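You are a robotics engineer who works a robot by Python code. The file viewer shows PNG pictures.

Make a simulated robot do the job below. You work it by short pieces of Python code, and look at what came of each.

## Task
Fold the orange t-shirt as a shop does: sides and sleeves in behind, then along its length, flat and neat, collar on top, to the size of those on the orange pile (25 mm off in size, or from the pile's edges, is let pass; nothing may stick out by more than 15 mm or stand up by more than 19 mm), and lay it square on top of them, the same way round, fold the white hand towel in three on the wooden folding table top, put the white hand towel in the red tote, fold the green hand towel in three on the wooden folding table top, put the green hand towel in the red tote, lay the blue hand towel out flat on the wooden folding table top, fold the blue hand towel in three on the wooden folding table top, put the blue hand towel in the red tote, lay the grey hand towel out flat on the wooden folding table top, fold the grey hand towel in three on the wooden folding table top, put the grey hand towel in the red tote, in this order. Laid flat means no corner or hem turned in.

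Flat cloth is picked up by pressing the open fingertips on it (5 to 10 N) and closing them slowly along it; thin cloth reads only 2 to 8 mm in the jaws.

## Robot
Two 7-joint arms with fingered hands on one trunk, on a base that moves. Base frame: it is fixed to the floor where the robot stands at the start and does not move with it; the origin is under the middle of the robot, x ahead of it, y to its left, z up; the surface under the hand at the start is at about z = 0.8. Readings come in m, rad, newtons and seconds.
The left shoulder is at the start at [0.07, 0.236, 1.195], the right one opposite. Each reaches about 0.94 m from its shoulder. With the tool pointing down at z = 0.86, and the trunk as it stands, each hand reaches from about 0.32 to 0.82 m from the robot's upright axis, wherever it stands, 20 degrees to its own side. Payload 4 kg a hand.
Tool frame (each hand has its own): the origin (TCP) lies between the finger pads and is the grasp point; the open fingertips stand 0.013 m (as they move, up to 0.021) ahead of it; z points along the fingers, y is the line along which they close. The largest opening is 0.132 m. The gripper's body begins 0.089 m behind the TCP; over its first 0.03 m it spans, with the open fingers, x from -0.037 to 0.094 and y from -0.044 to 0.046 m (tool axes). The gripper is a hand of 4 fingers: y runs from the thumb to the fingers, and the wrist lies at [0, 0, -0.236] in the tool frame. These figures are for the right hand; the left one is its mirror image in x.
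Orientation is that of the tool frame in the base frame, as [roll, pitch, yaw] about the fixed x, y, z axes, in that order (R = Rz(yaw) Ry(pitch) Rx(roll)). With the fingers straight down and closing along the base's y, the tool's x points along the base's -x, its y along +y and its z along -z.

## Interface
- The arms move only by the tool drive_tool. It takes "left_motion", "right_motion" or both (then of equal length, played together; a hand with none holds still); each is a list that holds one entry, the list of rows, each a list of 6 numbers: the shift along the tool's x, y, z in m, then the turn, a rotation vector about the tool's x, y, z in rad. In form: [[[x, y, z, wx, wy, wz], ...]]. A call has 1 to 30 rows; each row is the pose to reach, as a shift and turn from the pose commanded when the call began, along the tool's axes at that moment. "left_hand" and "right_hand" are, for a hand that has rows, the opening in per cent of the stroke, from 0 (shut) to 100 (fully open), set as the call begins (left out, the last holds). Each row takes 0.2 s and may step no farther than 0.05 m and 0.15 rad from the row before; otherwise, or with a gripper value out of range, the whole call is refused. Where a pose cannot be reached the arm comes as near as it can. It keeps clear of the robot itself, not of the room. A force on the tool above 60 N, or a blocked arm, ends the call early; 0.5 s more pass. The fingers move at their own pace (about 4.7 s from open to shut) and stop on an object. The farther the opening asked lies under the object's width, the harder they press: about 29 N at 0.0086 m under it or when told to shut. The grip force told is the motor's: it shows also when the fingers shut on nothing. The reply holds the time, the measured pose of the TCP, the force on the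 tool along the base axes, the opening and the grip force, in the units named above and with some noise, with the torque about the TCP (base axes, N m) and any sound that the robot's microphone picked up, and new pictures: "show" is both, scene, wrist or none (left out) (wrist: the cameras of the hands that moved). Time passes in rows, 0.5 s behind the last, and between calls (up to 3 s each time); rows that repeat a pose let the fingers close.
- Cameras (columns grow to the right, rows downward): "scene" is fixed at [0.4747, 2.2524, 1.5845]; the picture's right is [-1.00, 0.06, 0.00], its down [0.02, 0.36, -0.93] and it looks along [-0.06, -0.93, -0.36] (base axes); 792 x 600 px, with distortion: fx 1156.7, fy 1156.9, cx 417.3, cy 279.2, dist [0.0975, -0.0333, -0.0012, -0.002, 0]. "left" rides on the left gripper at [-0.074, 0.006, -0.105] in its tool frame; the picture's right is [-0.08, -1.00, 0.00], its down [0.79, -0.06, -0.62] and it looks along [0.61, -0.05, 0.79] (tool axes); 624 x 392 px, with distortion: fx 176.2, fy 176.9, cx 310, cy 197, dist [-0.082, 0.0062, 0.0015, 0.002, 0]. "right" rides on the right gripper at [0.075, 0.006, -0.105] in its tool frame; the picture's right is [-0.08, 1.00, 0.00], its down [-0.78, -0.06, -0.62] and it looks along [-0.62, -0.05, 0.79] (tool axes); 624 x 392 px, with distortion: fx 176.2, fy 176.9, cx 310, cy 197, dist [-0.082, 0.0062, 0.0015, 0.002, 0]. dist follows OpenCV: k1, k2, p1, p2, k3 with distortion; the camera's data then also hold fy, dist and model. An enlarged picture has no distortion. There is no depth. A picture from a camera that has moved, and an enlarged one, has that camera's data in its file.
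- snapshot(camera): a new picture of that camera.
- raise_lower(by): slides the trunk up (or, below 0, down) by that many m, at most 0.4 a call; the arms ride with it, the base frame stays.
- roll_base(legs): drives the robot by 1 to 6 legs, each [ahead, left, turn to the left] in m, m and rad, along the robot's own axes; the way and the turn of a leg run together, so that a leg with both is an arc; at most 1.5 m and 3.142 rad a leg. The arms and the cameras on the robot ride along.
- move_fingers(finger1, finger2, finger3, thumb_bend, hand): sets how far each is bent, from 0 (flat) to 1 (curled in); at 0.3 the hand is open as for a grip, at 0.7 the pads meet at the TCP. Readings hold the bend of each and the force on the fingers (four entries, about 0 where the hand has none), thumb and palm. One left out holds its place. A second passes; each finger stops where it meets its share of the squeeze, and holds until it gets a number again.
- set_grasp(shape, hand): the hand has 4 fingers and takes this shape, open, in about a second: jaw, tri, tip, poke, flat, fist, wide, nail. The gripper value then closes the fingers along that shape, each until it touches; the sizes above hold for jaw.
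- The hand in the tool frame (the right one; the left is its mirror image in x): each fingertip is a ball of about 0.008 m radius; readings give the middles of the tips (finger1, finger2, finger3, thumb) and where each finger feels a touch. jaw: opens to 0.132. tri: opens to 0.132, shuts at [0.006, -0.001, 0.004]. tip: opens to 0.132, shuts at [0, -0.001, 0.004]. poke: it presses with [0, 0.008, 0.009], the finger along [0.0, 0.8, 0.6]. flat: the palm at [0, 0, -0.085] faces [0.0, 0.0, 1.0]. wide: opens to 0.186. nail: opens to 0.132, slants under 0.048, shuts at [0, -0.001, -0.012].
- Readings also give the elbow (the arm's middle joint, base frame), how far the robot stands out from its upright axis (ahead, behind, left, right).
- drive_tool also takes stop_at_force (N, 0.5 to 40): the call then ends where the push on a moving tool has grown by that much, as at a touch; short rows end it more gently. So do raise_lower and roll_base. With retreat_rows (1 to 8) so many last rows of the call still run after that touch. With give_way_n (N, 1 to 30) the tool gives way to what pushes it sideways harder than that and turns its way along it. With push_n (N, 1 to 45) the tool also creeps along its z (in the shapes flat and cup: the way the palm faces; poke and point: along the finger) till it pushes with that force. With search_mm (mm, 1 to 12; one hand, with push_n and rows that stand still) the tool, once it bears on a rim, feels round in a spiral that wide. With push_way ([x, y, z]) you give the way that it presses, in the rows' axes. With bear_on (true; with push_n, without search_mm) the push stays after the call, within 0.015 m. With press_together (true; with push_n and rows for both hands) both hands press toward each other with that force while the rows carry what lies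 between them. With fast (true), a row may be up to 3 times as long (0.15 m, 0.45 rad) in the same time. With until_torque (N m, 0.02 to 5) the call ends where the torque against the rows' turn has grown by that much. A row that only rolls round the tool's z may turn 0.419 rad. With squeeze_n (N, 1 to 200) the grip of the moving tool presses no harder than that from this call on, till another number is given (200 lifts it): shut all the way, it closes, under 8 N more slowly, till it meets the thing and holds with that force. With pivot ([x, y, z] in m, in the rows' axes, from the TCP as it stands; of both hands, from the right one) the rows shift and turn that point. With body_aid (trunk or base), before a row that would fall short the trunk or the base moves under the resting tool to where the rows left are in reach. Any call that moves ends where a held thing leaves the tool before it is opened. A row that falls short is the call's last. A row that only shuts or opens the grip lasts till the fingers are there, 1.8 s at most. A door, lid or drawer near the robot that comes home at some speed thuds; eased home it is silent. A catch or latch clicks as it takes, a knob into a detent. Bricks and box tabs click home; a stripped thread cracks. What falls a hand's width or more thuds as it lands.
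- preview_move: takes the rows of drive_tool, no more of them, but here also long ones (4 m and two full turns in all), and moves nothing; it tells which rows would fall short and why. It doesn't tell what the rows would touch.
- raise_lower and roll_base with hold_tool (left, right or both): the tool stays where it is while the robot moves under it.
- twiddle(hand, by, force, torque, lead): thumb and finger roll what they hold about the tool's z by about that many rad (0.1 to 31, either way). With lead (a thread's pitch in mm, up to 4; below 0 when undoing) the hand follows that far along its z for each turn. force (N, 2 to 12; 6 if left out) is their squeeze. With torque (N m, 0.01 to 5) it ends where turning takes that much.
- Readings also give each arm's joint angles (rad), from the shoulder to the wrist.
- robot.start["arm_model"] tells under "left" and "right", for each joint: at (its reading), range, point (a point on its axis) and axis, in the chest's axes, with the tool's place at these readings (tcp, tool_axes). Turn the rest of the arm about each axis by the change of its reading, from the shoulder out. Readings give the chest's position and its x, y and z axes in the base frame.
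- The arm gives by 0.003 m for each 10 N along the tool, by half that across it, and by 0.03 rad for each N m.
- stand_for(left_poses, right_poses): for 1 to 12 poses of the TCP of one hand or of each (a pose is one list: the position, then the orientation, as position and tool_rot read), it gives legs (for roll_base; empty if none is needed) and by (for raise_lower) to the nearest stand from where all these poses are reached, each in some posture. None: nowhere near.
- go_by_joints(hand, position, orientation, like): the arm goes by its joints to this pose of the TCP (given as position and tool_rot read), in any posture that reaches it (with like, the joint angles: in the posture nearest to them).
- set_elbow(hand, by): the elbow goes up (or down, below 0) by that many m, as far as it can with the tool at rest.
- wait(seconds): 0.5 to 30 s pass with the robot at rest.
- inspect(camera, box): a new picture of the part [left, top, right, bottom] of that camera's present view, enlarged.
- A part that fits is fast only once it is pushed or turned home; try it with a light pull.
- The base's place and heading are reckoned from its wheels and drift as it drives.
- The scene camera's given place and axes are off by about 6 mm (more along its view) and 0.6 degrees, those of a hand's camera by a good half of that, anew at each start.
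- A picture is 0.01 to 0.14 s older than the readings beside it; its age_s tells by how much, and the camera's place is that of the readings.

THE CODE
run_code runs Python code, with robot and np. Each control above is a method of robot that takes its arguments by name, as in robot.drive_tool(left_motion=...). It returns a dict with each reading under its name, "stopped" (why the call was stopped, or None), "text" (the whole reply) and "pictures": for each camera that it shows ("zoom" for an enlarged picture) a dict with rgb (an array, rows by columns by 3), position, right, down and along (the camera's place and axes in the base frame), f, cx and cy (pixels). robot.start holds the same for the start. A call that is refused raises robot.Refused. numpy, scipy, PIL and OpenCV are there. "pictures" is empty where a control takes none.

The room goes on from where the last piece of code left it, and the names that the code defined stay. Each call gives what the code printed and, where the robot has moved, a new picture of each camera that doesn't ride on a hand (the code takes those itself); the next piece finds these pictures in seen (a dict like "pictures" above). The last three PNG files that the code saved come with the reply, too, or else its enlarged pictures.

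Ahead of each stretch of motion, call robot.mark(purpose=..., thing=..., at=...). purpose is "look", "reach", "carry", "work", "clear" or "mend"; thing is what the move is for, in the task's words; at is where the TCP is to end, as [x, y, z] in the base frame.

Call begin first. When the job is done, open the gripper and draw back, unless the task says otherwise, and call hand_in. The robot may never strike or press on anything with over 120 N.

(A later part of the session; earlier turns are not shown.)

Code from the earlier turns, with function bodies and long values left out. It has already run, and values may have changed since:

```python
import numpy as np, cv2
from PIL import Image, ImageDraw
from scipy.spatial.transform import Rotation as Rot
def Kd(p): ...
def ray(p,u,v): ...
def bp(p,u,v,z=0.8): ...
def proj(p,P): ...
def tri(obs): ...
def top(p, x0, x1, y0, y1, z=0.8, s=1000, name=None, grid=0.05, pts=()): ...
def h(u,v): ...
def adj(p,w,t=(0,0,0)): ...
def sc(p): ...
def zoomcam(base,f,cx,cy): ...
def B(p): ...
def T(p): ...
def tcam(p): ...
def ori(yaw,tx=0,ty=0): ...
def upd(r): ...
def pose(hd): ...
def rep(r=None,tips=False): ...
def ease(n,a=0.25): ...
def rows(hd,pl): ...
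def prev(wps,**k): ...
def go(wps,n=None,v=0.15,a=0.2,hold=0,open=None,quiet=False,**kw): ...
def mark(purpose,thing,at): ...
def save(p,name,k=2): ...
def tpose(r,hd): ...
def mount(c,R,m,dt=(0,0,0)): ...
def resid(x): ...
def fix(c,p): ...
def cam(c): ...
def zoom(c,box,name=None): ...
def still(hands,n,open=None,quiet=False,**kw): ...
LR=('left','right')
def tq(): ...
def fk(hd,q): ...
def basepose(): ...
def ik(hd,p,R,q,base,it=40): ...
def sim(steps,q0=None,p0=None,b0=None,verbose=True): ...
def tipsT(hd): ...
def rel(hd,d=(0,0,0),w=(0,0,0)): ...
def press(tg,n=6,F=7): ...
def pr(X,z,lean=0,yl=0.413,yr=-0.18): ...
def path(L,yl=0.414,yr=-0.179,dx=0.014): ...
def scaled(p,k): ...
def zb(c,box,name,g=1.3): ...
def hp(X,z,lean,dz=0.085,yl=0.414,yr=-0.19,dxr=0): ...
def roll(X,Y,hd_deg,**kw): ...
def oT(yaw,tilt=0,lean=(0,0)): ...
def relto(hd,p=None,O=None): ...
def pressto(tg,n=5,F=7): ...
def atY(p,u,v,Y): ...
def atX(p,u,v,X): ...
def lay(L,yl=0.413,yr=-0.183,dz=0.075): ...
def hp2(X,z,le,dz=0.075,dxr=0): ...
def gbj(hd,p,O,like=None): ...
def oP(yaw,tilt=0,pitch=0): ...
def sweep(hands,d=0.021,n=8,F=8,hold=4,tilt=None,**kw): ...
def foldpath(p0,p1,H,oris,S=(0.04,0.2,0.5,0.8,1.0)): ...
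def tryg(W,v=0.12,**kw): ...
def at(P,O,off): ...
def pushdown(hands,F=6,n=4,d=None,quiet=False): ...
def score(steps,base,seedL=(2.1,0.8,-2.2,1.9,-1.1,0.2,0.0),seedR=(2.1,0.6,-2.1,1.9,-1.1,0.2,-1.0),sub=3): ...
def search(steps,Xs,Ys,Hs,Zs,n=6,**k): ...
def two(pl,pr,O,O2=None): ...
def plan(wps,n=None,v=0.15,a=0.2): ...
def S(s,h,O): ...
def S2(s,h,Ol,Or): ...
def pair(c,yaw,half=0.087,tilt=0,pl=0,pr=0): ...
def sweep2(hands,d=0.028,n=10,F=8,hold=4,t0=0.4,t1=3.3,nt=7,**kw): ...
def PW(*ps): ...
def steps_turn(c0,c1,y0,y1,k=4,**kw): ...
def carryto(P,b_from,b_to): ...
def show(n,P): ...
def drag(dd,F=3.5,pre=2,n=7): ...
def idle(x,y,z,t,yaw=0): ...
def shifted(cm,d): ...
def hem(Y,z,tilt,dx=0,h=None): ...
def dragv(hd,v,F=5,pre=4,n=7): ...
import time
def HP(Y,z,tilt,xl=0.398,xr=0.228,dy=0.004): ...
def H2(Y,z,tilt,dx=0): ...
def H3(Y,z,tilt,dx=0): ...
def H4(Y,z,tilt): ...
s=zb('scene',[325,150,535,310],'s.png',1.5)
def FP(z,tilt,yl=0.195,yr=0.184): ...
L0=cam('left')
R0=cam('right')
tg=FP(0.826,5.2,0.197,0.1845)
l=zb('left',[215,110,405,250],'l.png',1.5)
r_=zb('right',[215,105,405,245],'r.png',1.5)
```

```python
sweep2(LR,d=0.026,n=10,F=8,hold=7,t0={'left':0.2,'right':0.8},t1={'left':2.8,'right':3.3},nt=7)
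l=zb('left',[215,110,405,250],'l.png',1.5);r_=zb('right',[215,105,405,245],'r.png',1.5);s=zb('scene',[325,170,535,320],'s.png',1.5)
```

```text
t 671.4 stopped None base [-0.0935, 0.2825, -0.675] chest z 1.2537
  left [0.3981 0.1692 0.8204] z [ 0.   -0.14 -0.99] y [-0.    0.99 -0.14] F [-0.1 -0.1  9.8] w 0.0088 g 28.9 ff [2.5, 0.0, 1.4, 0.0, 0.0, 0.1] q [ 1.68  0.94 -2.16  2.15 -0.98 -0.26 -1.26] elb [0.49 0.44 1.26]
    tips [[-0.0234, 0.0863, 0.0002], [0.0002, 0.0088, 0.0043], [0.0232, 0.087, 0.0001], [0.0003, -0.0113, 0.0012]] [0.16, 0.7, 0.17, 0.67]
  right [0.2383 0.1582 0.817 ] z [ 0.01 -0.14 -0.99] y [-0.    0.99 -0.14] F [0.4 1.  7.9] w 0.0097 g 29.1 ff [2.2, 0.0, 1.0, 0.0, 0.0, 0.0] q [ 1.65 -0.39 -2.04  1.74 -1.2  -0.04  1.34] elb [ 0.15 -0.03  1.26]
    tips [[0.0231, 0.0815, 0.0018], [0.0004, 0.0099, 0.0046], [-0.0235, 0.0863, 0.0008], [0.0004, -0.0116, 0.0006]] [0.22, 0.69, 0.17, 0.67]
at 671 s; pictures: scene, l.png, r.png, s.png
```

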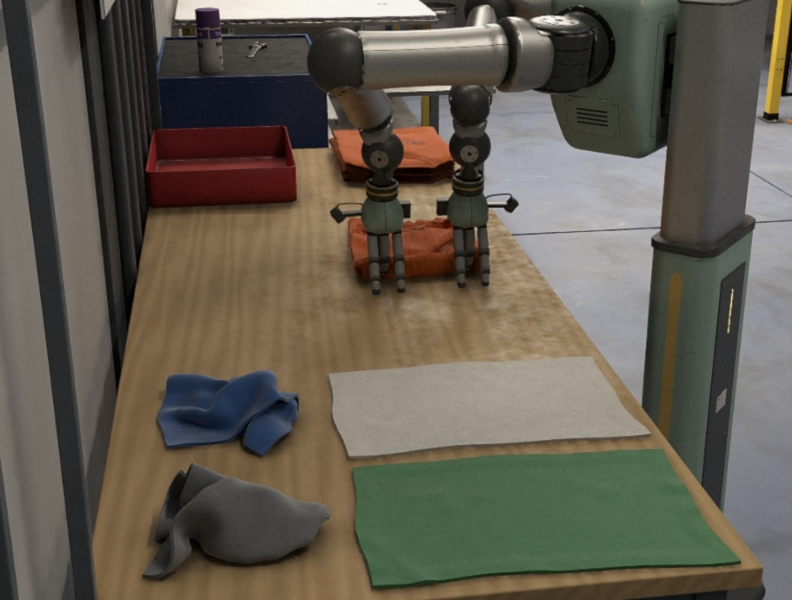

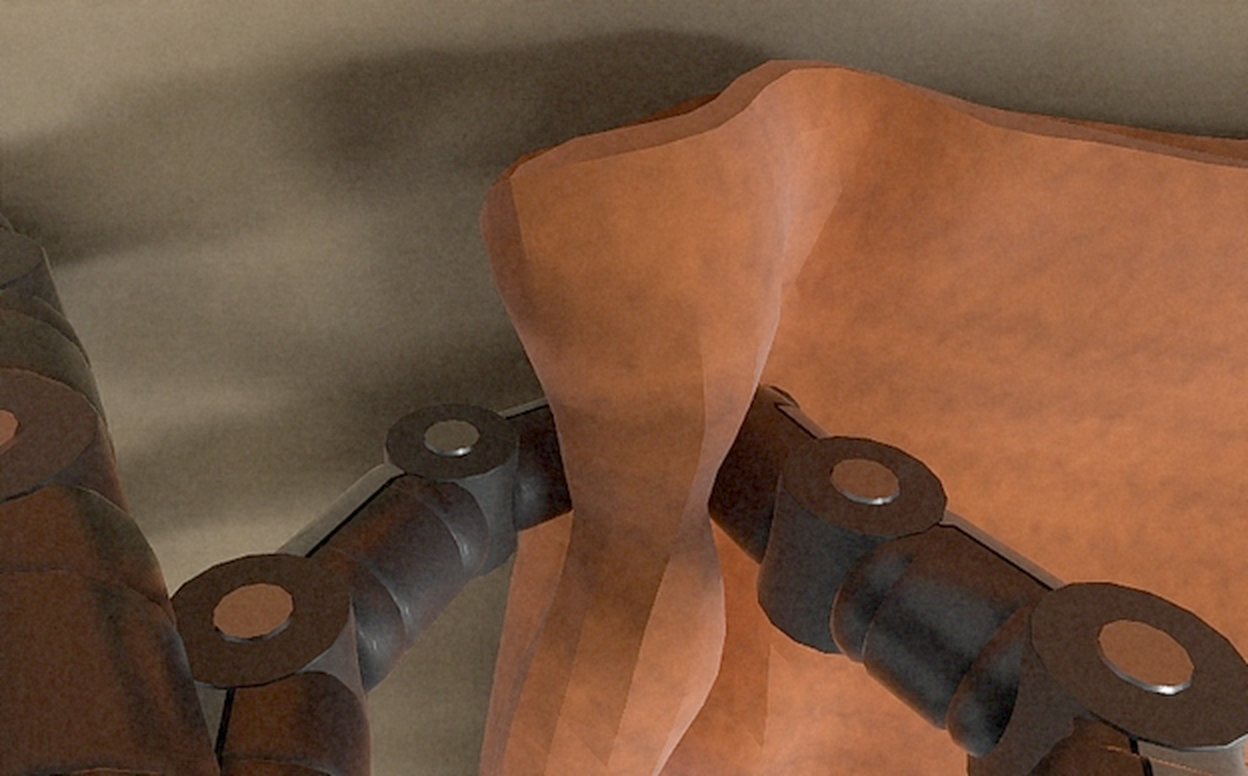

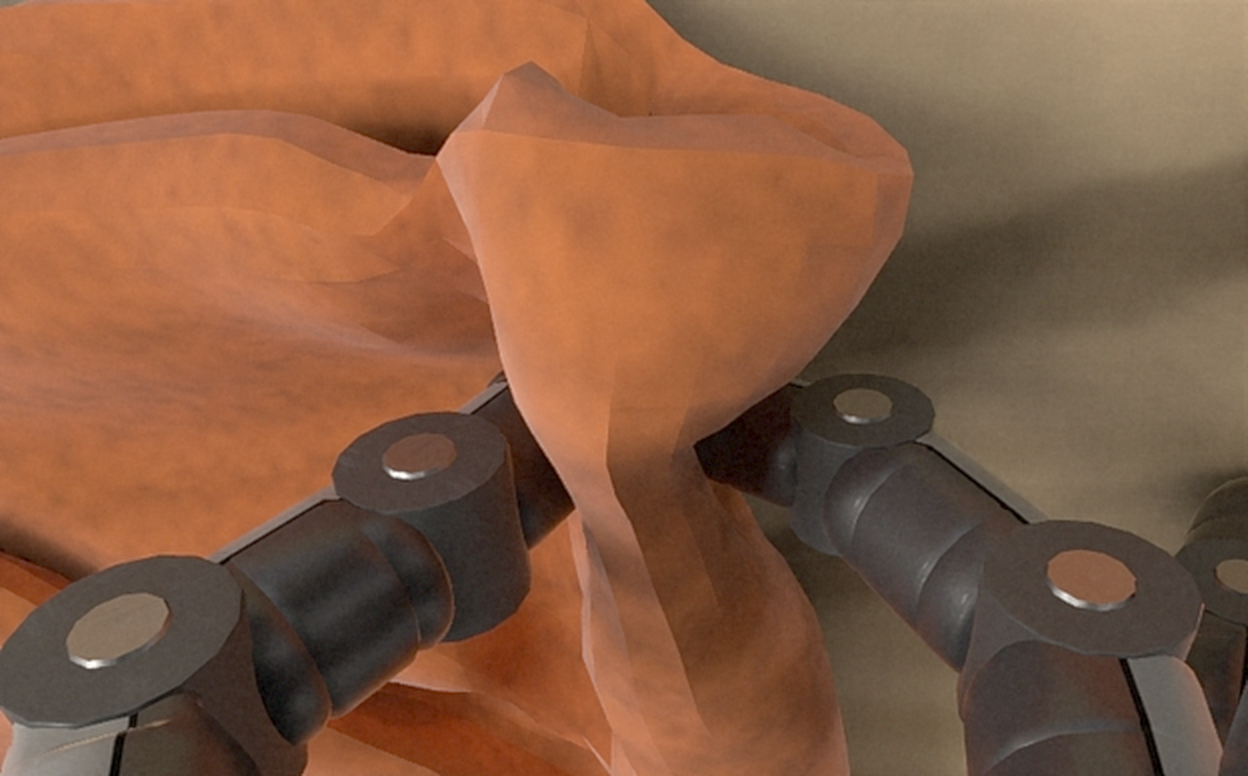

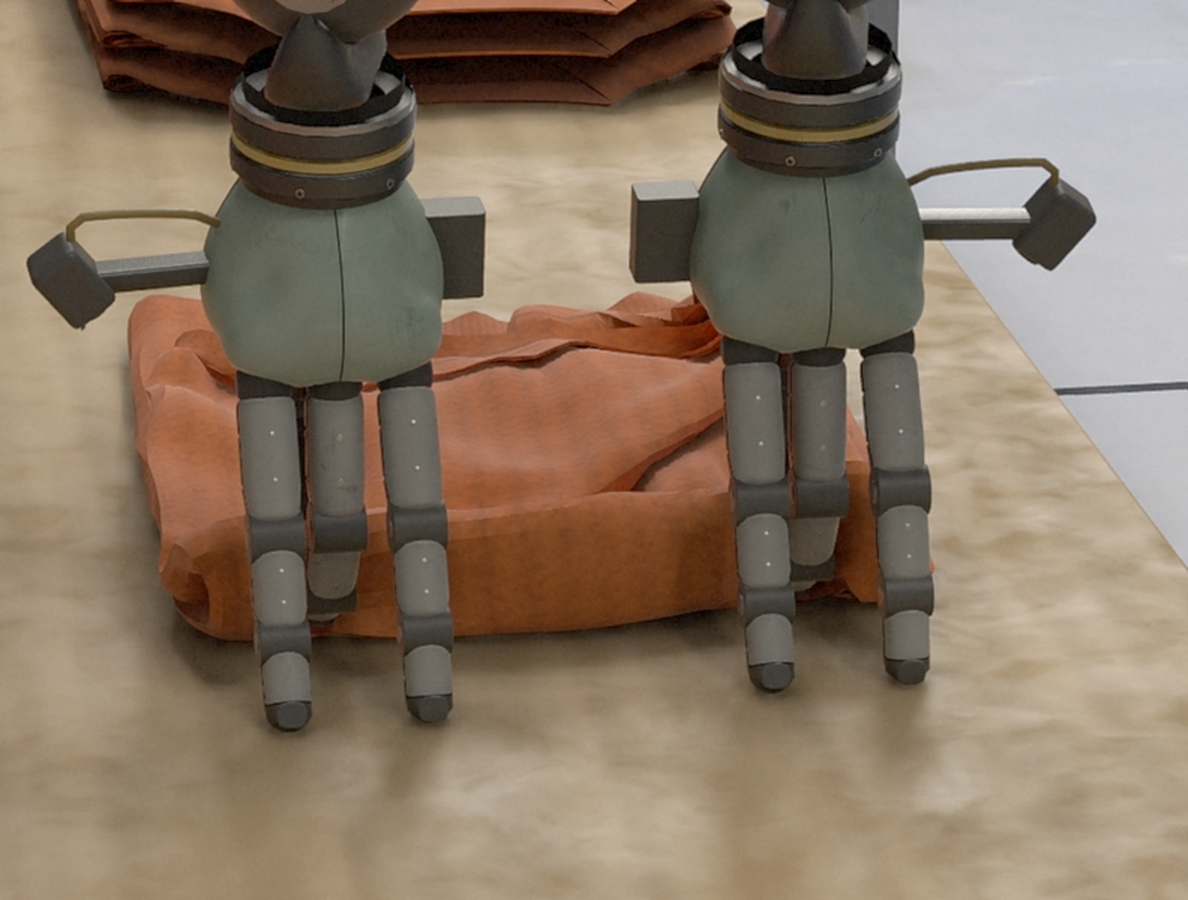

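```python
HALF=0.0802
def LP(Y,z,tilt,X=0.274,yaw=0): 
    u=Rot.from_euler('z',np.radians(yaw)).apply([1,0,0]);c=np.array([X,Y,z])
    return {'left':(c+u*HALF,oP(yaw,tilt)),'right':(c-u*HALF,oP(yaw,tilt))}
lay=[LP(-0.44,1.215,0),LP(-0.52,1.11,0),LP(-0.60,1.04,-5),LP(-0.70,0.96,-12),LP(-0.752,0.897,-22),LP(-0.81,0.895,-8)]
t0=time.time()
res=search(lay,[-0.2,-0.14,-0.08],[-0.42,-0.47,-0.52],[-50,-38,-26],[1.25,1.32],n=10,sub=2);print(time.time()-t0)
```

```text
[0.    0.02  0.119] (-0.14, -0.47, -38, 1.32) {'left': [1.6, -0.1, -2.3, 0.9, -1.1, 0.5, -1.4], 'right': [1.9, 0.2, -2.4, 1.8, -0.6, 0.3, 0.9]}
[0.    0.02  0.121] (-0.08, -0.47, -38, 1.32) {'left': [1.7, -0.2, -2.3, 1.1, -1.0, 0.5, -1.1], 'right': [1.8, 0.4, -2.2, 1.9, -0.9, 0.1, 0.8]}
[0.   0.02 0.11] (-0.08, -0.52, -26, 1.25) {'left': [1.9, -0.3, -2.2, 1.2, -1.1, 0.6, -1.2], 'right': [1.9, 0.7, -2.1, 2.3, -1.1, 0.0, 1.1]}
[0.    0.02  0.121] (-0.08, -0.52, -26, 1.32) {'left': [1.6, -0.3, -2.2, 1.1, -1.2, 0.4, -1.3], 'right': [1.7, 0.6, -2.2, 2.2, -0.9, -0.1, 1.0]}
[0.001 0.02  0.108] (-0.14, -0.52, -26, 1.25) {'left': [1.8, -0.3, -2.2, 0.9, -1.2, 0.6, -1.5], 'right': [1.9, 0.6, -2.1, 2.1, -1.0, 0.1, 1.0]}
[0.008 0.02  0.112] (-0.08, -0.42, -38, 1.25) {'left': [1.8, -0.3, -2.4, 0.9, -1.1, 0.7, -1.2], 'right': [1.9, 0.6, -2.1, 2.0, -1.0, 0.2, 0.7]}
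[0.012 0.02  0.116] (-0.14, -0.52, -26, 1.32) {'left': [1.6, -0.3, -2.3, 0.8, -1.2, 0.5, -1.5], 'right': [1.8, 0.5, -2.2, 2.0, -0.9, 0.0, 1.0]}
[0.013 0.02  0.116] (-0.08, -0.42, -38, 1.32) {'left': [1.6, -0.3, -2.3, 0.7, -1.2, 0.6, -1.3], 'right': [1.8, 0.5, -2.2, 1.9, -0.9, 0.1, 0.6]}
[0.016 0.02  0.103] (-0.14, -0.42, -38, 1.25) {'left': [1.7, -0.4, -2.5, 0.5, -1.2, 0.8, -1.5], 'right': [1.9, 0.4, -2.2, 1.7, -1.0, 0.3, 0.7]}
[0.023 0.02  0.1  ] (-0.2, -0.52, -26, 1.25) {'left': [1.7, -0.4, -2.5, 0.6, -1.2, 0.8, -1.6], 'right': [1.9, 0.4, -2.1, 1.8, -1.0, 0.2, 0.9]}
1.762211561203003
at 671 s; pictures: none, as the robot has not moved
```

```python
def torel(base,P):
    b=basepose();Rz=Rot.from_euler('z',np.radians(b[2]-base[2]));out={}
    for h,(p,R) in P.items():
        q=Rz.apply(np.array(p,float)-[base[0],base[1],base[3]])+[b[0],b[1],b[3]];out[h]=(q,Rz*R)
    return out
def prevrel(base,poses,full=False):
    Ps=[torel(base,P) for P in poses]
    t=robot.preview_move(**{h+'_motion':[[relto(h,*P[h]) for P in Ps]] for h in Ps[0]})['text']
    print(np.round(base,2).tolist(),t if full else ' | '.join(x[:230] for x in t.split('\n') if 'fingertips' not in x))
lay=[LP(-0.44,1.215,0),LP(-0.48,1.16,0),LP(-0.52,1.11,0),LP(-0.60,1.04,-5),LP(-0.70,0.96,-12),LP(-0.752,0.897,-22),LP(-0.81,0.895,-8)]
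for bb in [(-0.11,-0.48,-35,1.32),(-0.14,-0.47,-38,1.32),(-0.12,-0.46,-38,1.30),(-0.13,-0.50,-30,1.28),(-0.10,-0.44,-40,1.28)]: prevrel(bb,lay)
```

```text
[-0.11, -0.48, -35.0, 1.32] right hand would fall short: row 1, 2 (row 1: the arm would meet the robot's body; short by 0.155 m and 0.087 rad; another posture of the arm reaches the last pose; with body_aid the robot looks for a place from which the rows are
[-0.14, -0.47, -38.0, 1.32] right hand would fall short: row 1, 2 (row 1: the arm would meet the robot's body; short by 0.176 m and 0.087 rad; another posture of the arm reaches the last pose; with body_aid the robot looks for a place from which the rows are
[-0.12, -0.46, -38.0, 1.3] right hand would fall short: row 1, 2 (row 1: the arm would meet the robot's body; short by 0.149 m and 0.07 rad; another posture of the arm reaches the last pose; with body_aid the robot looks for a place from which the rows are 
[-0.13, -0.5, -30.0, 1.28] right hand would fall short: row 1, 2 (row 1: the arm would meet the robot's body; short by 0.158 m and 0.122 rad; another posture of the arm reaches the last pose; with body_aid the robot looks for a place from which the rows are
[-0.1, -0.44, -40.0, 1.28] right hand would fall short: row 1 (row 1: the arm would meet the robot's body; short by 0.097 m and 0.035 rad; another posture of the arm reaches the last pose; with body_aid the robot looks for a place from which the rows are in
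at 671 s; pictures: scene
```

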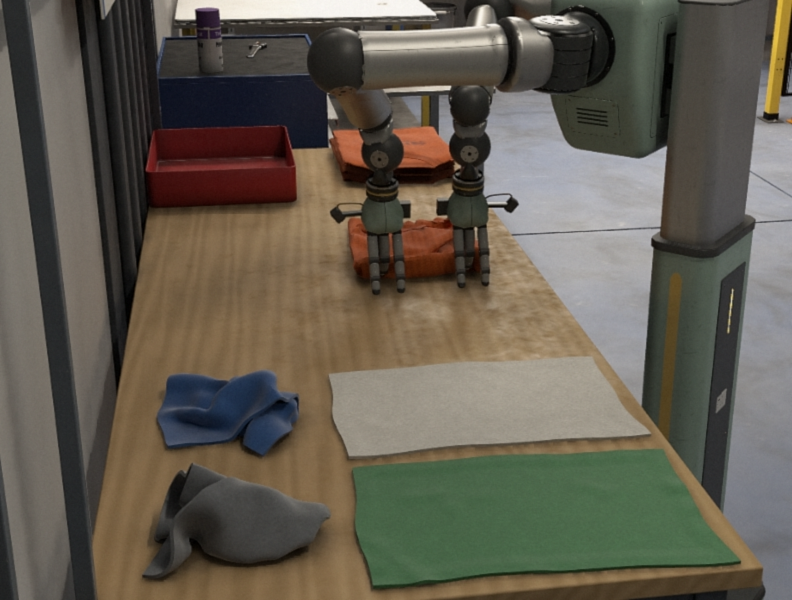

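```python
pl,pr=pose('left')[0],pose('right')[0];c0=(pl+pr)/2;HALF=np.linalg.norm((pl-pr)[:2])/2;yaw0=np.degrees(np.arctan2(pl[1]-pr[1],pl[0]-pr[0]));print(c0,HALF,yaw0)
def LQ(Y,z,tilt,X=0.274,yaw=0,dz=0.0017):
    "packet carried; yaw 0 = pinch line as taken, turned so that the packet's axis is along Y"
    u=Rot.from_euler('z',np.radians(yaw+yaw0)).apply([1,0,0]);c=np.array([X,Y,z])
    return {'left':(c+u*HALF+[0,0,dz],oP(yaw,tilt)),'right':(c-u*HALF-[0,0,dz],oP(yaw,tilt))}
lift=[LQ(0.158,0.85,6,0.318),LQ(0.135,0.93,2,0.318,-1),LQ(0.115,1.03,0,0.318,-3),LQ(0.11,1.145,0,0.318,-3.9)]
prevrel(basepose(),lift)
b1=(-0.111,-0.26,-44,1.33);b2=(-0.111,-0.50,-44,1.33)
prevrel(b1,[LP(-0.44,1.22,0),LP(-0.48,1.16,0),LP(-0.52,1.11,0),LP(-0.595,1.04,-4)])
prevrel(b2,[LP(-0.595,1.04,-4),LP(-0.70,0.96,-12),LP(-0.752,0.897,-25),LP(-0.81,0.895,-8)])
sim([(b1,LP(-0.44,1.22,0)),(None,LP(-0.595,1.04,-4)),(b2,{}),(None,LP(-0.752,0.897,-25)),(None,LP(-0.81,0.895,-8))],b0=b1,p0=LP(-0.44,1.22,0));
```

```text
[0.31816118 0.16367436 0.8187    ] 0.08007960102298214 3.9476648747556413
[-0.07, 0.29, -43.92, 1.25] every row is in reach
[-0.11, -0.26, -44.0, 1.33] every row is in reach
[-0.11, -0.5, -44.0, 1.33] every row is in reach
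base [ -0.11  -0.26 -44.     1.33] gap 0.13 | l err 0.000 q [2.5, 0.6, -2.2, 2.0, -1.3, 0.7, -1.1] elb [0.36, -0.14, 1.56] | r err 0.000 q [2.3, 0.0, -1.7, 1.9, -1.2, 0.7, 1.2] elb [-0.03, -0.63, 1.57]
base [ -0.11  -0.26 -44.     1.33] gap 0.14 | l err 0.000 q [2.0, 0.1, -2.3, 1.5, -1.1, 0.5, -1.1] elb [0.35, -0.34, 1.46] | r err 0.000 q [2.1, 0.2, -2.1, 1.9, -1.0, 0.4, 0.9] elb [-0.04, -0.73, 1.48]
base [ -0.11  -0.5  -44.     1.33] gap 0.14 | l err 0.000 q [2.2, 0.8, -2.3, 2.3, -1.1, 0.2, -1.0] elb [0.42, -0.37, 1.47] | r err 0.000 q [2.0, -0.2, -1.8, 1.9, -1.0, 0.3, 1.4] elb [0.07, -0.85, 1.47]
base [ -0.11  -0.5  -44.     1.33] gap 0.13 | l err 0.000 q [1.7, -0.0, -2.4, 1.2, -1.2, 0.6, -1.2] elb [0.33, -0.64, 1.35] | r err 0.000 q [1.7, 0.2, -2.2, 1.7, -0.7, 0.3, 0.8] elb [-0.02, -1.0, 1.34]
base [ -0.11  -0.5  -44.     1.33] gap 0.13 | l err 0.000 q [1.7, 0.1, -2.2, 1.3, -1.1, 0.3, -1.2] elb [0.36, -0.61, 1.35] | r err 0.000 q [1.7, 0.2, -2.2, 1.8, -0.9, 0.1, 0.8] elb [-0.0, -0.98, 1.37]
at 671 s; pictures: scene
```

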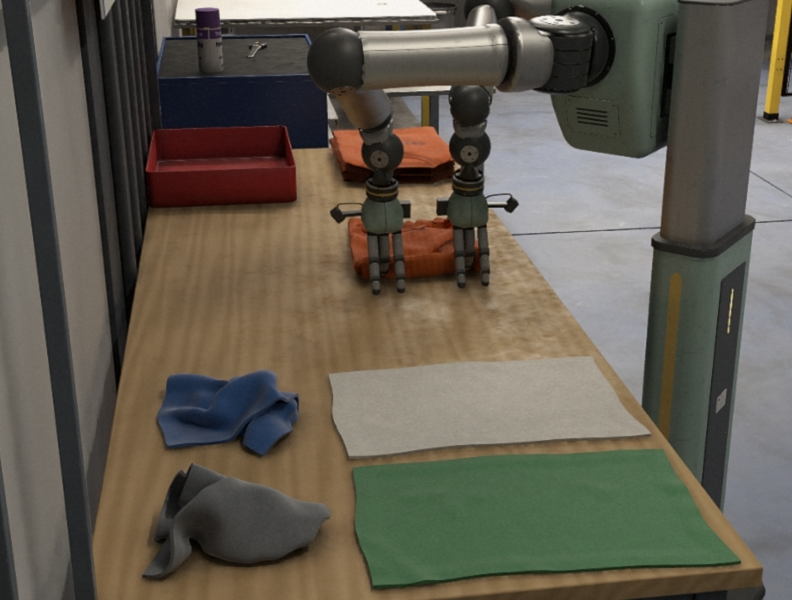

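```python
mark('carry','orange t-shirt, folded',(0.318,0.11,1.22))
lift=[LQ(0.158,0.85,6,0.318),LQ(0.135,0.93,2,0.318),LQ(0.115,1.03,0,0.317,-0.5),LQ(0.11,1.145,0,0.316,-1)]
tryg(PW(*lift),v=0.14,quiet=True)
upd(robot.raise_lower(by=0.076));rep()
s=zb('scene',[310,40,530,270],'s.png',1.5)
l=zb('left',[170,60,470,260],'l.png',1.5);r_=zb('right',[160,55,460,255],'r.png',1.5)
```

```text
t 677.1 stopped None base [-0.0935, 0.2825, -0.675] chest z 1.3297
  left [0.3975 0.1162 1.2183] z [-0.01 -0.   -1.  ] y [ 0.02  1.   -0.  ] F [0.1 0.1 0.4] w 0.0086 g 29.1 ff [0.0, 0.0, 0.0, 0.0, 0.1, 0.1] q [ 2.52  0.64 -2.14  2.05 -1.29  0.67 -1.1 ] elb [0.41 0.41 1.56]
  right [0.2358 0.1075 1.2156] z [-0.   -0.01 -1.  ] y [ 0.02  1.   -0.01] F [ 0.2  0.4 -0.4] w 0.0088 g 28.5 ff [0.0, 0.1, 0.0, 0.0, 0.0, 0.1] q [ 2.35  0.02 -1.66  1.93 -1.2   0.7   1.25] elb [ 0.01 -0.09  1.57]
at 678 s; pictures: scene, s.png, l.png, r.png
```

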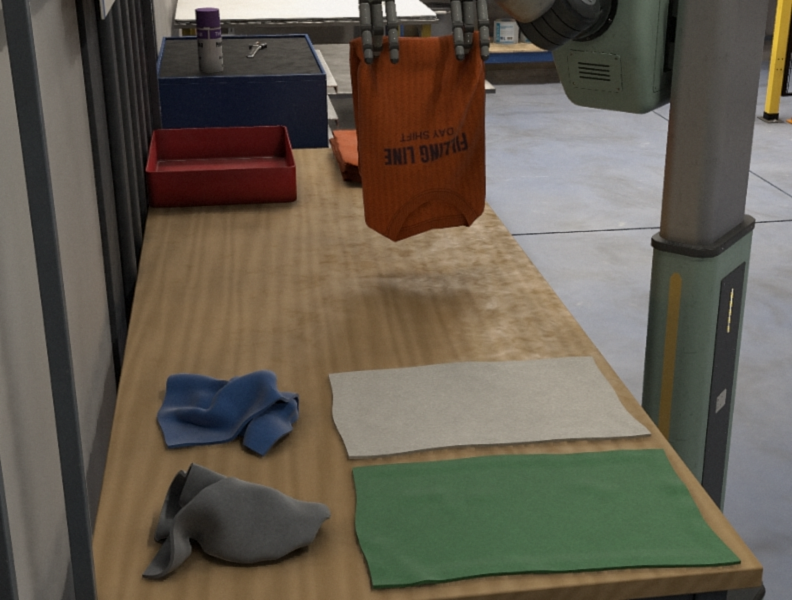

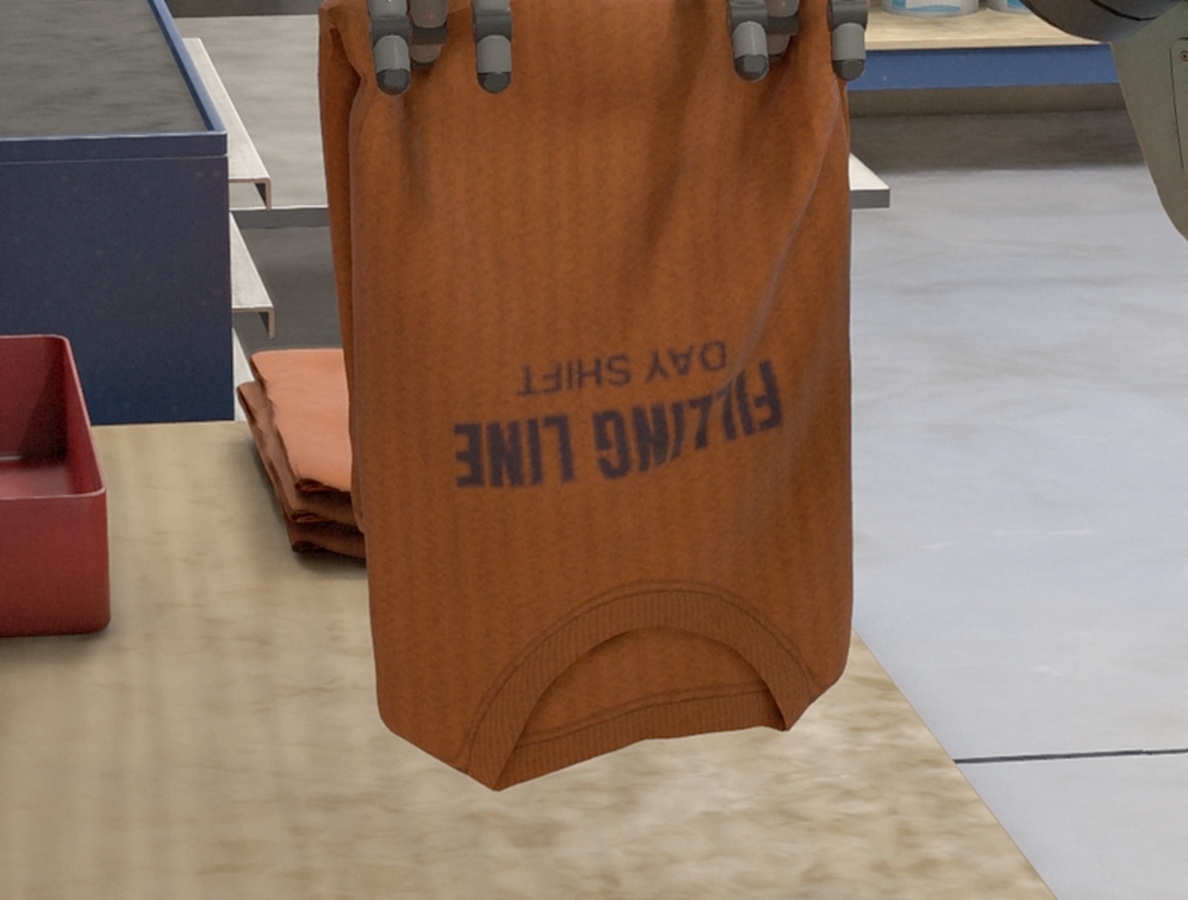

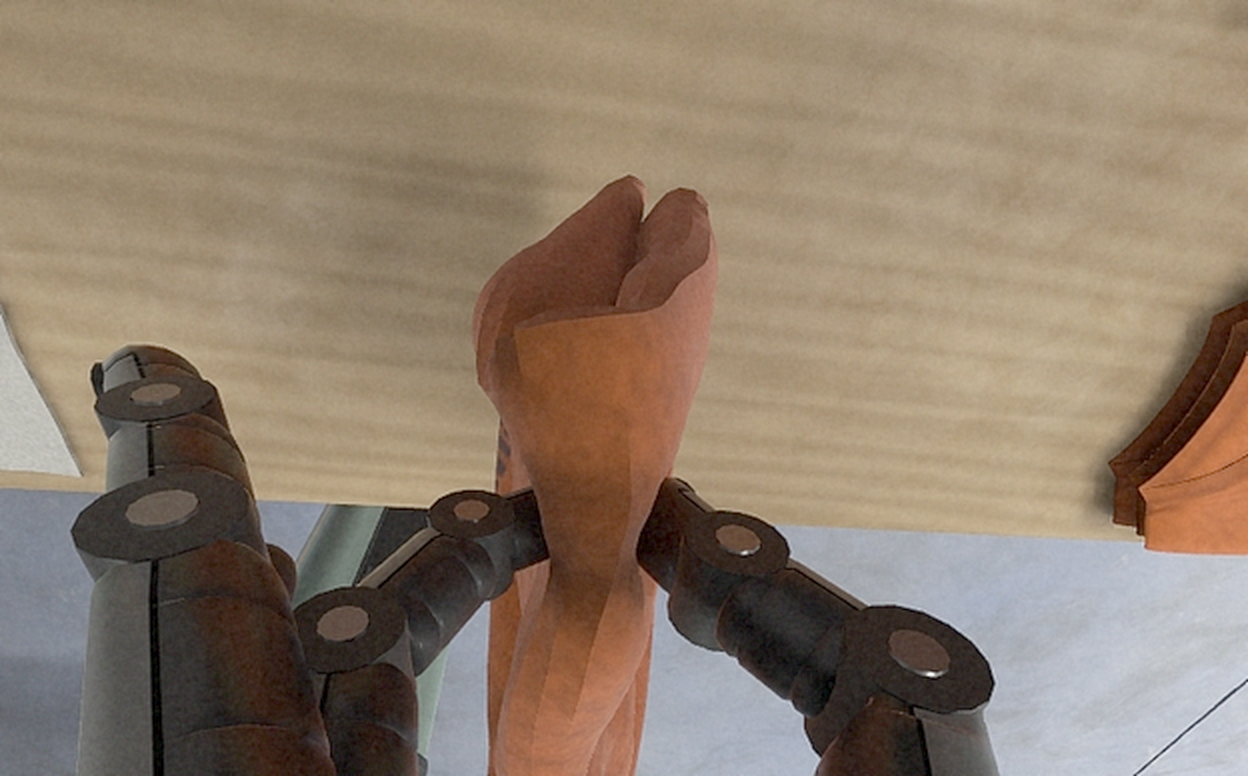

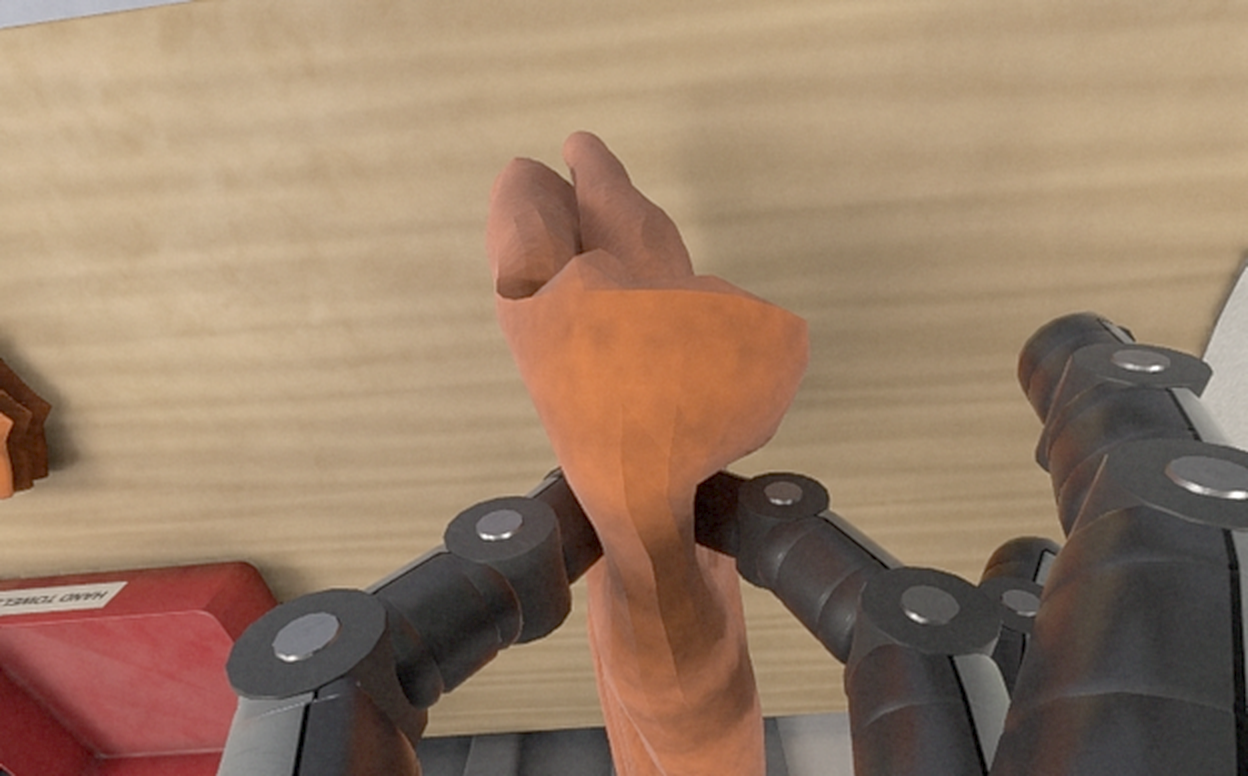

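```python
Yh=0.105
for nm,(a,b_) in dict(ftip=(497,791),ntip=(788,731),fsh=(384,725),nsh=(843,675),fmid=(362,500),nmid=(852,500),ftop=(330,150),ntop=(849,150),Lfinger=(428,62),Rfinger=(775,52),fchest=(372,620),nchest=(853,600)).items():
    print(nm,atY(s,a,b_,Yh).round(3))
```

```text
ftip [0.373 0.105 0.851]
ntip [0.228 0.105 0.875]
fsh [0.429 0.105 0.887]
nsh [0.201 0.105 0.902]
fmid [0.438 0.105 1.001]
nmid [0.199 0.105 0.991]
ftop [0.451 0.105 1.169]
ntop [0.204 0.105 1.163]
Lfinger [0.405 0.105 1.209]
Rfinger [0.241 0.105 1.21 ]
fchest [0.434 0.105 0.941]
nchest [0.197 0.105 0.941]
at 678 s; pictures: none, as the robot has not moved
```

```python
back=[LQ(0.0,1.205,0,0.316,-1),LQ(-0.10,1.19,0,0.316,-1),LQ(-0.095,1.16,0,0.316,-1),LQ(-0.055,1.12,0,0.316,-1),LQ(0.0,1.062,2,0.316,-1),LQ(0.08,0.982,4,0.316,-1),LQ(0.16,0.902,6,0.316,-1),LQ(0.20,0.852,7,0.316,-1),LQ(0.208,0.83,7,0.316,-1)]
prevrel(basepose(),back)
sim([(None,P) for P in back]+[(None,LP(-0.06,0.83,0,0.31)),(None,LP(-0.12,0.84,-5,0.31))]);
```

```text
[-0.07, 0.29, -43.92, 1.33] right hand would fall short: row 9 (row 9: the arm would meet the robot's body; short by 0.015 m and 0.0 rad; the last pose is in reach with the trunk moved by -0.05 m; with body_aid the robot looks for a place from which the rows
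base [ -0.07   0.29 -43.92   1.33] gap 0.13 | l err 0.000 q [2.4, 0.3, -2.2, 1.7, -1.2, 0.7, -1.1] elb [0.38, 0.3, 1.56] | r err 0.000 q [2.4, 0.2, -1.9, 1.9, -1.1, 0.7, 1.0] elb [-0.03, -0.13, 1.57]
base [ -0.07   0.29 -43.92   1.33] gap 0.12 | l err 0.000 q [2.3, 0.0, -2.3, 1.3, -1.1, 0.9, -1.2] elb [0.33, 0.2, 1.54] | r err 0.000 q [2.4, 0.3, -2.1, 1.8, -1.1, 0.7, 0.7] elb [-0.05, -0.15, 1.57]
base [ -0.07   0.29 -43.92   1.33] gap 0.12 | l err 0.000 q [2.2, 0.1, -2.3, 1.3, -1.1, 0.8, -1.2] elb [0.35, 0.21, 1.52] | r err 0.000 q [2.3, 0.3, -2.1, 1.8, -1.1, 0.6, 0.8] elb [-0.04, -0.16, 1.55]
base [ -0.07   0.29 -43.92   1.33] gap 0.13 | l err 0.000 q [2.2, 0.2, -2.2, 1.5, -1.1, 0.6, -1.1] elb [0.38, 0.24, 1.51] | r err 0.000 q [2.3, 0.2, -2.1, 1.9, -1.0, 0.5, 0.9] elb [-0.02, -0.16, 1.54]
base [ -0.07   0.29 -43.92   1.33] gap 0.14 | l err 0.000 q [2.1, 0.4, -2.2, 1.8, -1.0, 0.4, -1.0] elb [0.43, 0.28, 1.49] | r err 0.000 q [2.2, 0.1, -2.1, 2.0, -1.0, 0.4, 1.1] elb [0.03, -0.14, 1.51]
base [ -0.07   0.29 -43.92   1.33] gap 0.15 | l err 0.000 q [2.0, 0.6, -2.3, 2.0, -1.0, 0.1, -1.0] elb [0.47, 0.34, 1.44] | r err 0.000 q [2.0, -0.1, -2.1, 1.9, -1.0, 0.2, 1.3] elb [0.1, -0.09, 1.45]
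base [ -0.07   0.29 -43.92   1.33] gap 0.16 | l err 0.000 q [1.8, 0.8, -2.3, 2.1, -0.9, -0.2, -1.2] elb [0.49, 0.41, 1.37] | r err 0.000 q [1.7, -0.4, -2.1, 1.8, -1.1, 0.0, 1.4] elb [0.15, -0.03, 1.36]
base [ -0.07   0.29 -43.92   1.33] gap 0.15 | l err 0.000 q [1.6, 1.0, -2.3, 2.1, -0.9, -0.3, -1.4] elb [0.49, 0.46, 1.32] | r err 0.001 q [1.3, -0.4, -1.9, 1.5, -1.4, -0.3, 1.2] elb [0.14, -0.02, 1.23]
base [ -0.07   0.29 -43.92   1.33] gap 0.15 | l err 0.000 q [1.5, 1.0, -2.2, 2.1, -0.8, -0.4, -1.5] elb [0.49, 0.47, 1.3] | r err 0.003 q [1.2, -0.4, -1.9, 1.5, -1.4, -0.4, 1.2] elb [0.13, -0.01, 1.21]
base [ -0.07   0.29 -43.92   1.33] gap 0.15 | l err 0.000 q [1.4, 0.1, -2.0, 1.2, -1.1, 0.1, -1.3] elb [0.41, 0.19, 1.27] | r err 0.000 q [1.4, 0.2, -2.0, 1.6, -1.1, -0.1, 0.6] elb [0.02, -0.2, 1.27]
base [ -0.07   0.29 -43.92   1.33] gap 0.13 | l err 0.000 q [1.4, -0.2, -2.2, 0.5, -1.2, 0.4, -1.5] elb [0.3, 0.11, 1.25] | r err 0.000 q [1.5, 0.3, -2.0, 1.5, -1.0, 0.0, 0.4] elb [-0.01, -0.23, 1.29]
at 678 s; pictures: scene
```

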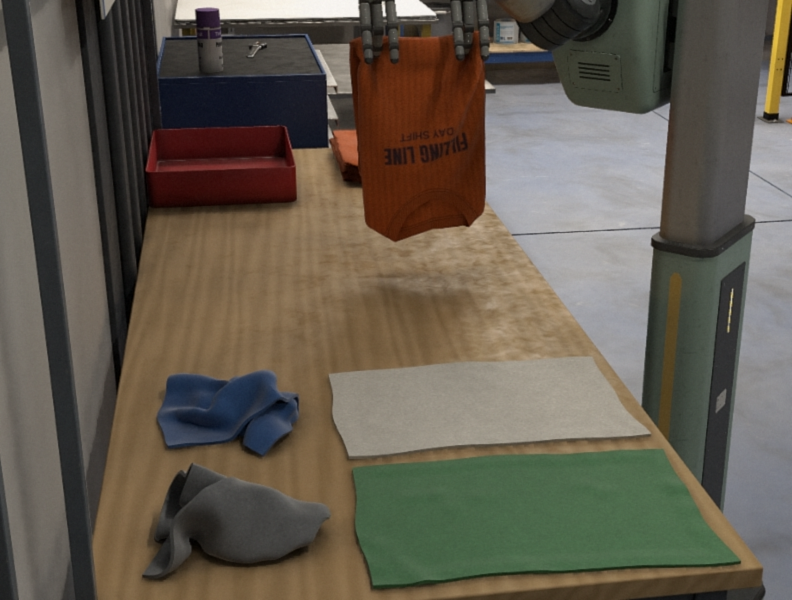

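```python
mark('mend','orange t-shirt, folded',(0.316,0.205,0.83))
tryg(PW(LQ(-0.095,1.228,0,0.316,-1)),v=0.13,quiet=True)
upd(robot.raise_lower(by=-0.052))
back=[LQ(-0.085,1.163,0,0.316,-1),LQ(-0.05,1.122,0,0.316,-1),LQ(0.0,1.068,2,0.316,-1),LQ(0.08,0.986,4,0.316,-1),LQ(0.155,0.906,6,0.316,-1),LQ(0.195,0.855,7,0.316,-1),LQ(0.203,0.832,7,0.316,-1)]
tryg(PW(*back),v=0.13)
l=zb('left',[200,30,624,330],'l.png',1.5);r_=zb('right',[0,25,424,325],'r.png',1.5);s=zb('scene',[325,170,535,320],'s.png',1.5)
```

```text
t 689.1 stopped None base [-0.0935, 0.2825, -0.675] chest z 1.2776
  left [0.3967 0.2074 0.8341] z [-0.   -0.12 -0.99] y [ 0.01  0.99 -0.12] F [0.2 0.7 0.9] w 0.0086 g 29.3 ff [0.0, 0.0, 0.0, 0.0, 0.0, 0.0] q [ 1.63  1.06 -2.15  2.2  -0.99 -0.31 -1.35] elb [0.49 0.48 1.27]
  right [0.2374 0.1998 0.8301] z [ 0.   -0.12 -0.99] y [ 0.02  0.99 -0.12] F [0.1 0.5 0.7] w 0.0088 g 28.6 ff [0.1, 0.1, 0.0, 0.0, 0.0, 0.0] q [ 1.4  -0.4  -1.9   1.64 -1.44 -0.21  1.31] elb [ 0.15 -0.02  1.22]
at 692 s; pictures: scene, l.png, r.png, s.png
```

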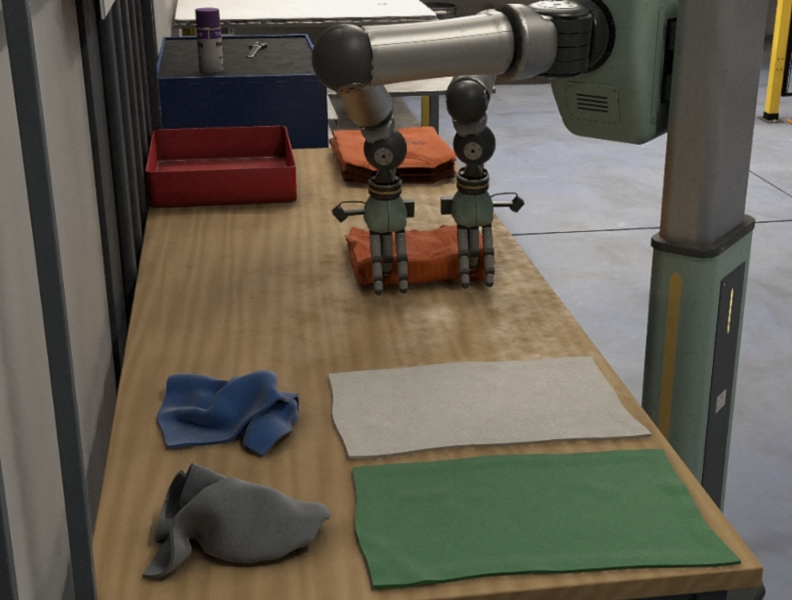

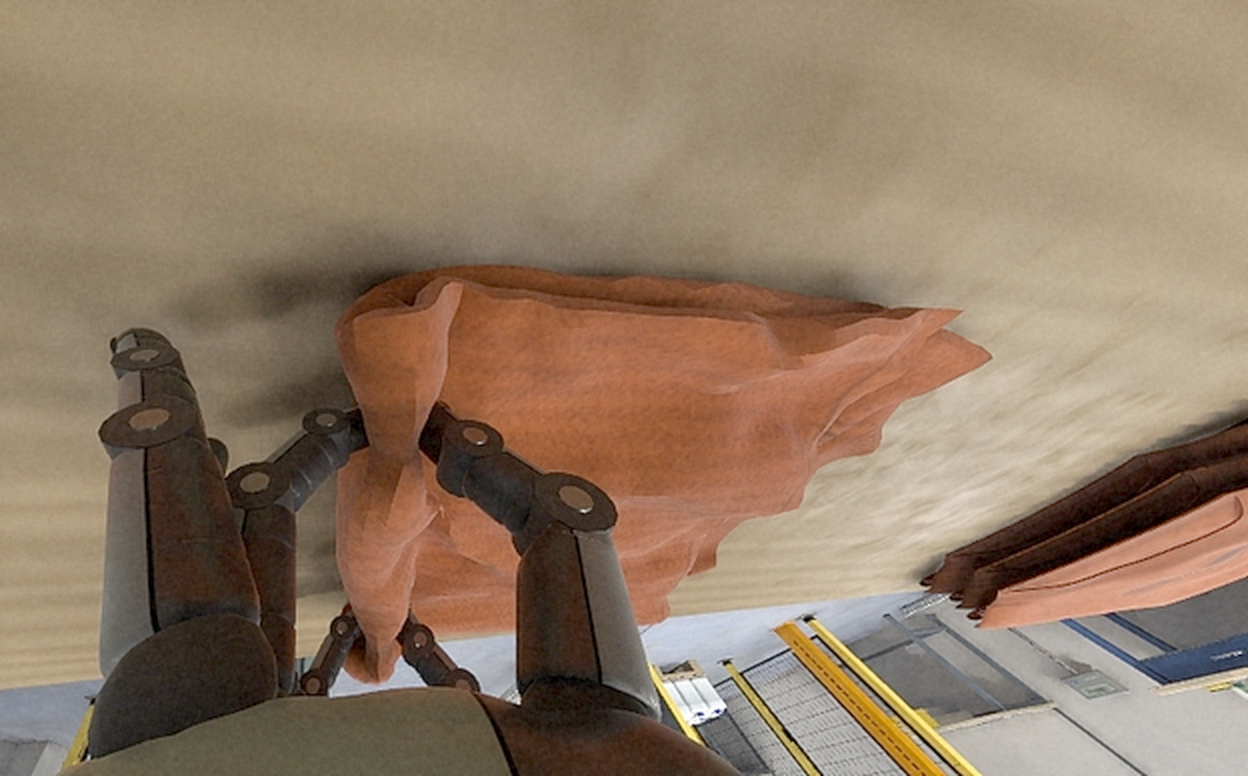

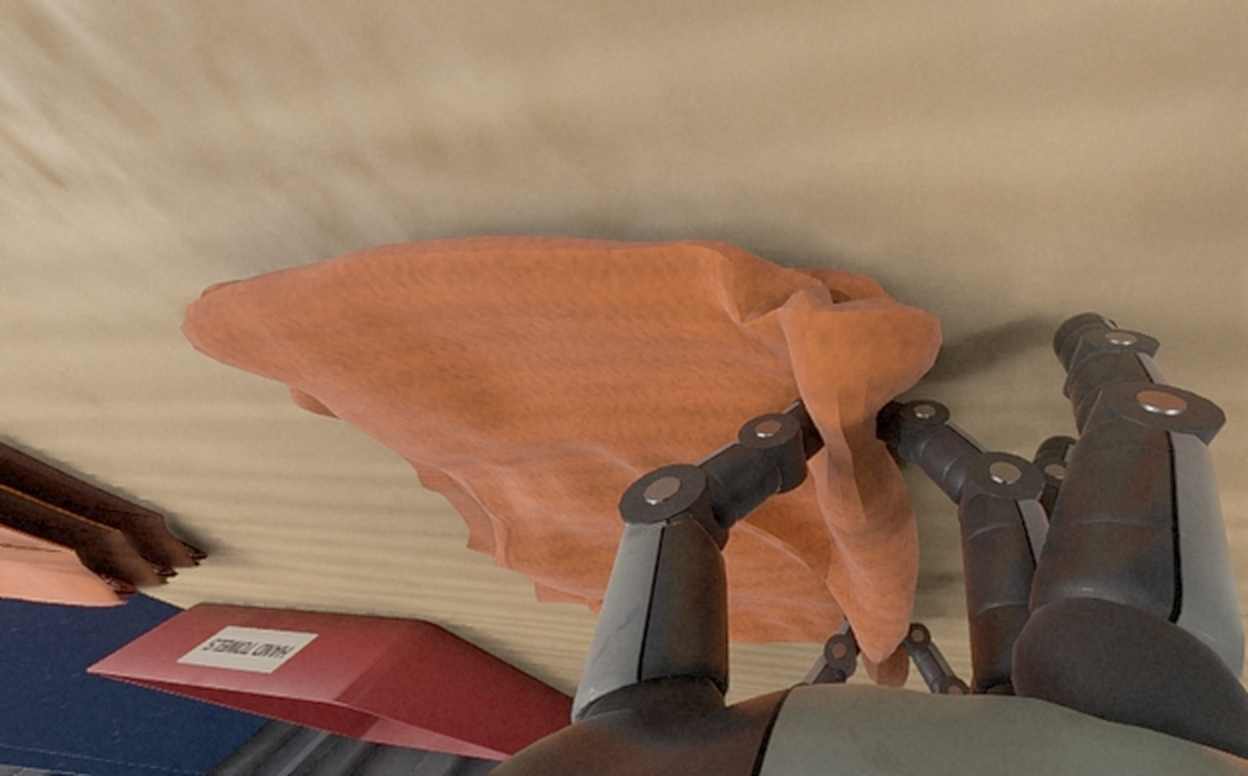

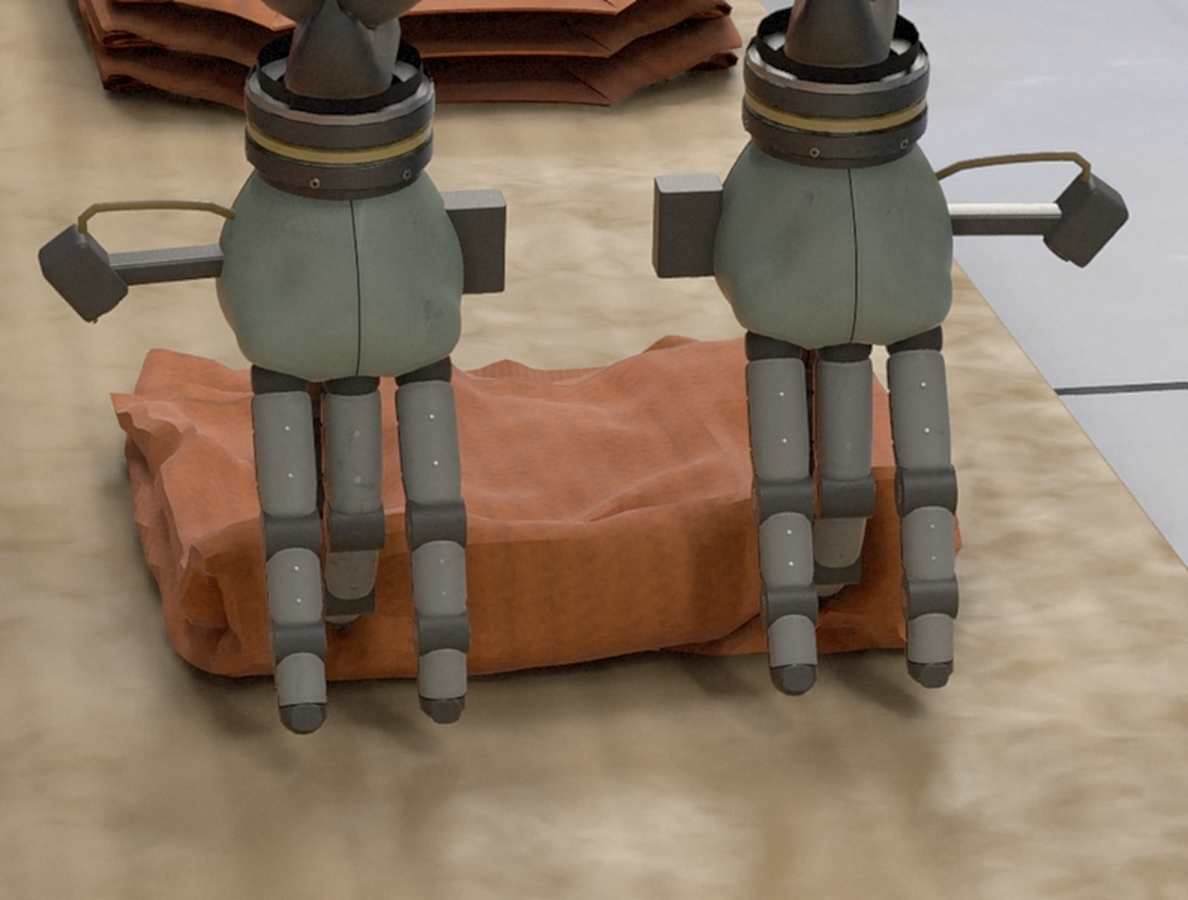

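```python
print('hem far',tri([(l,962,312),(s,112,393)]))
print('sh far',tri([(l,991,356),(s,150,352)]))
l=zb('left',[400,110,560,280],'l.png',1.5);r_=zb('right',[40,105,230,275],'r.png',1.5);s=zb('scene',[335,205,495,265],'s.png',1.5)
```

```text
hem far (array([0.45415661, 0.00778321, 0.83869864]), [np.float64(0.007724762930838331), np.float64(0.007724762930838366)])
sh far (array([0.45969692, 0.14147689, 0.89994306]), [np.float64(0.004129497706966229), np.float64(0.004129497706966186)])
at 697 s; pictures: l.png, r.png, s.png
```

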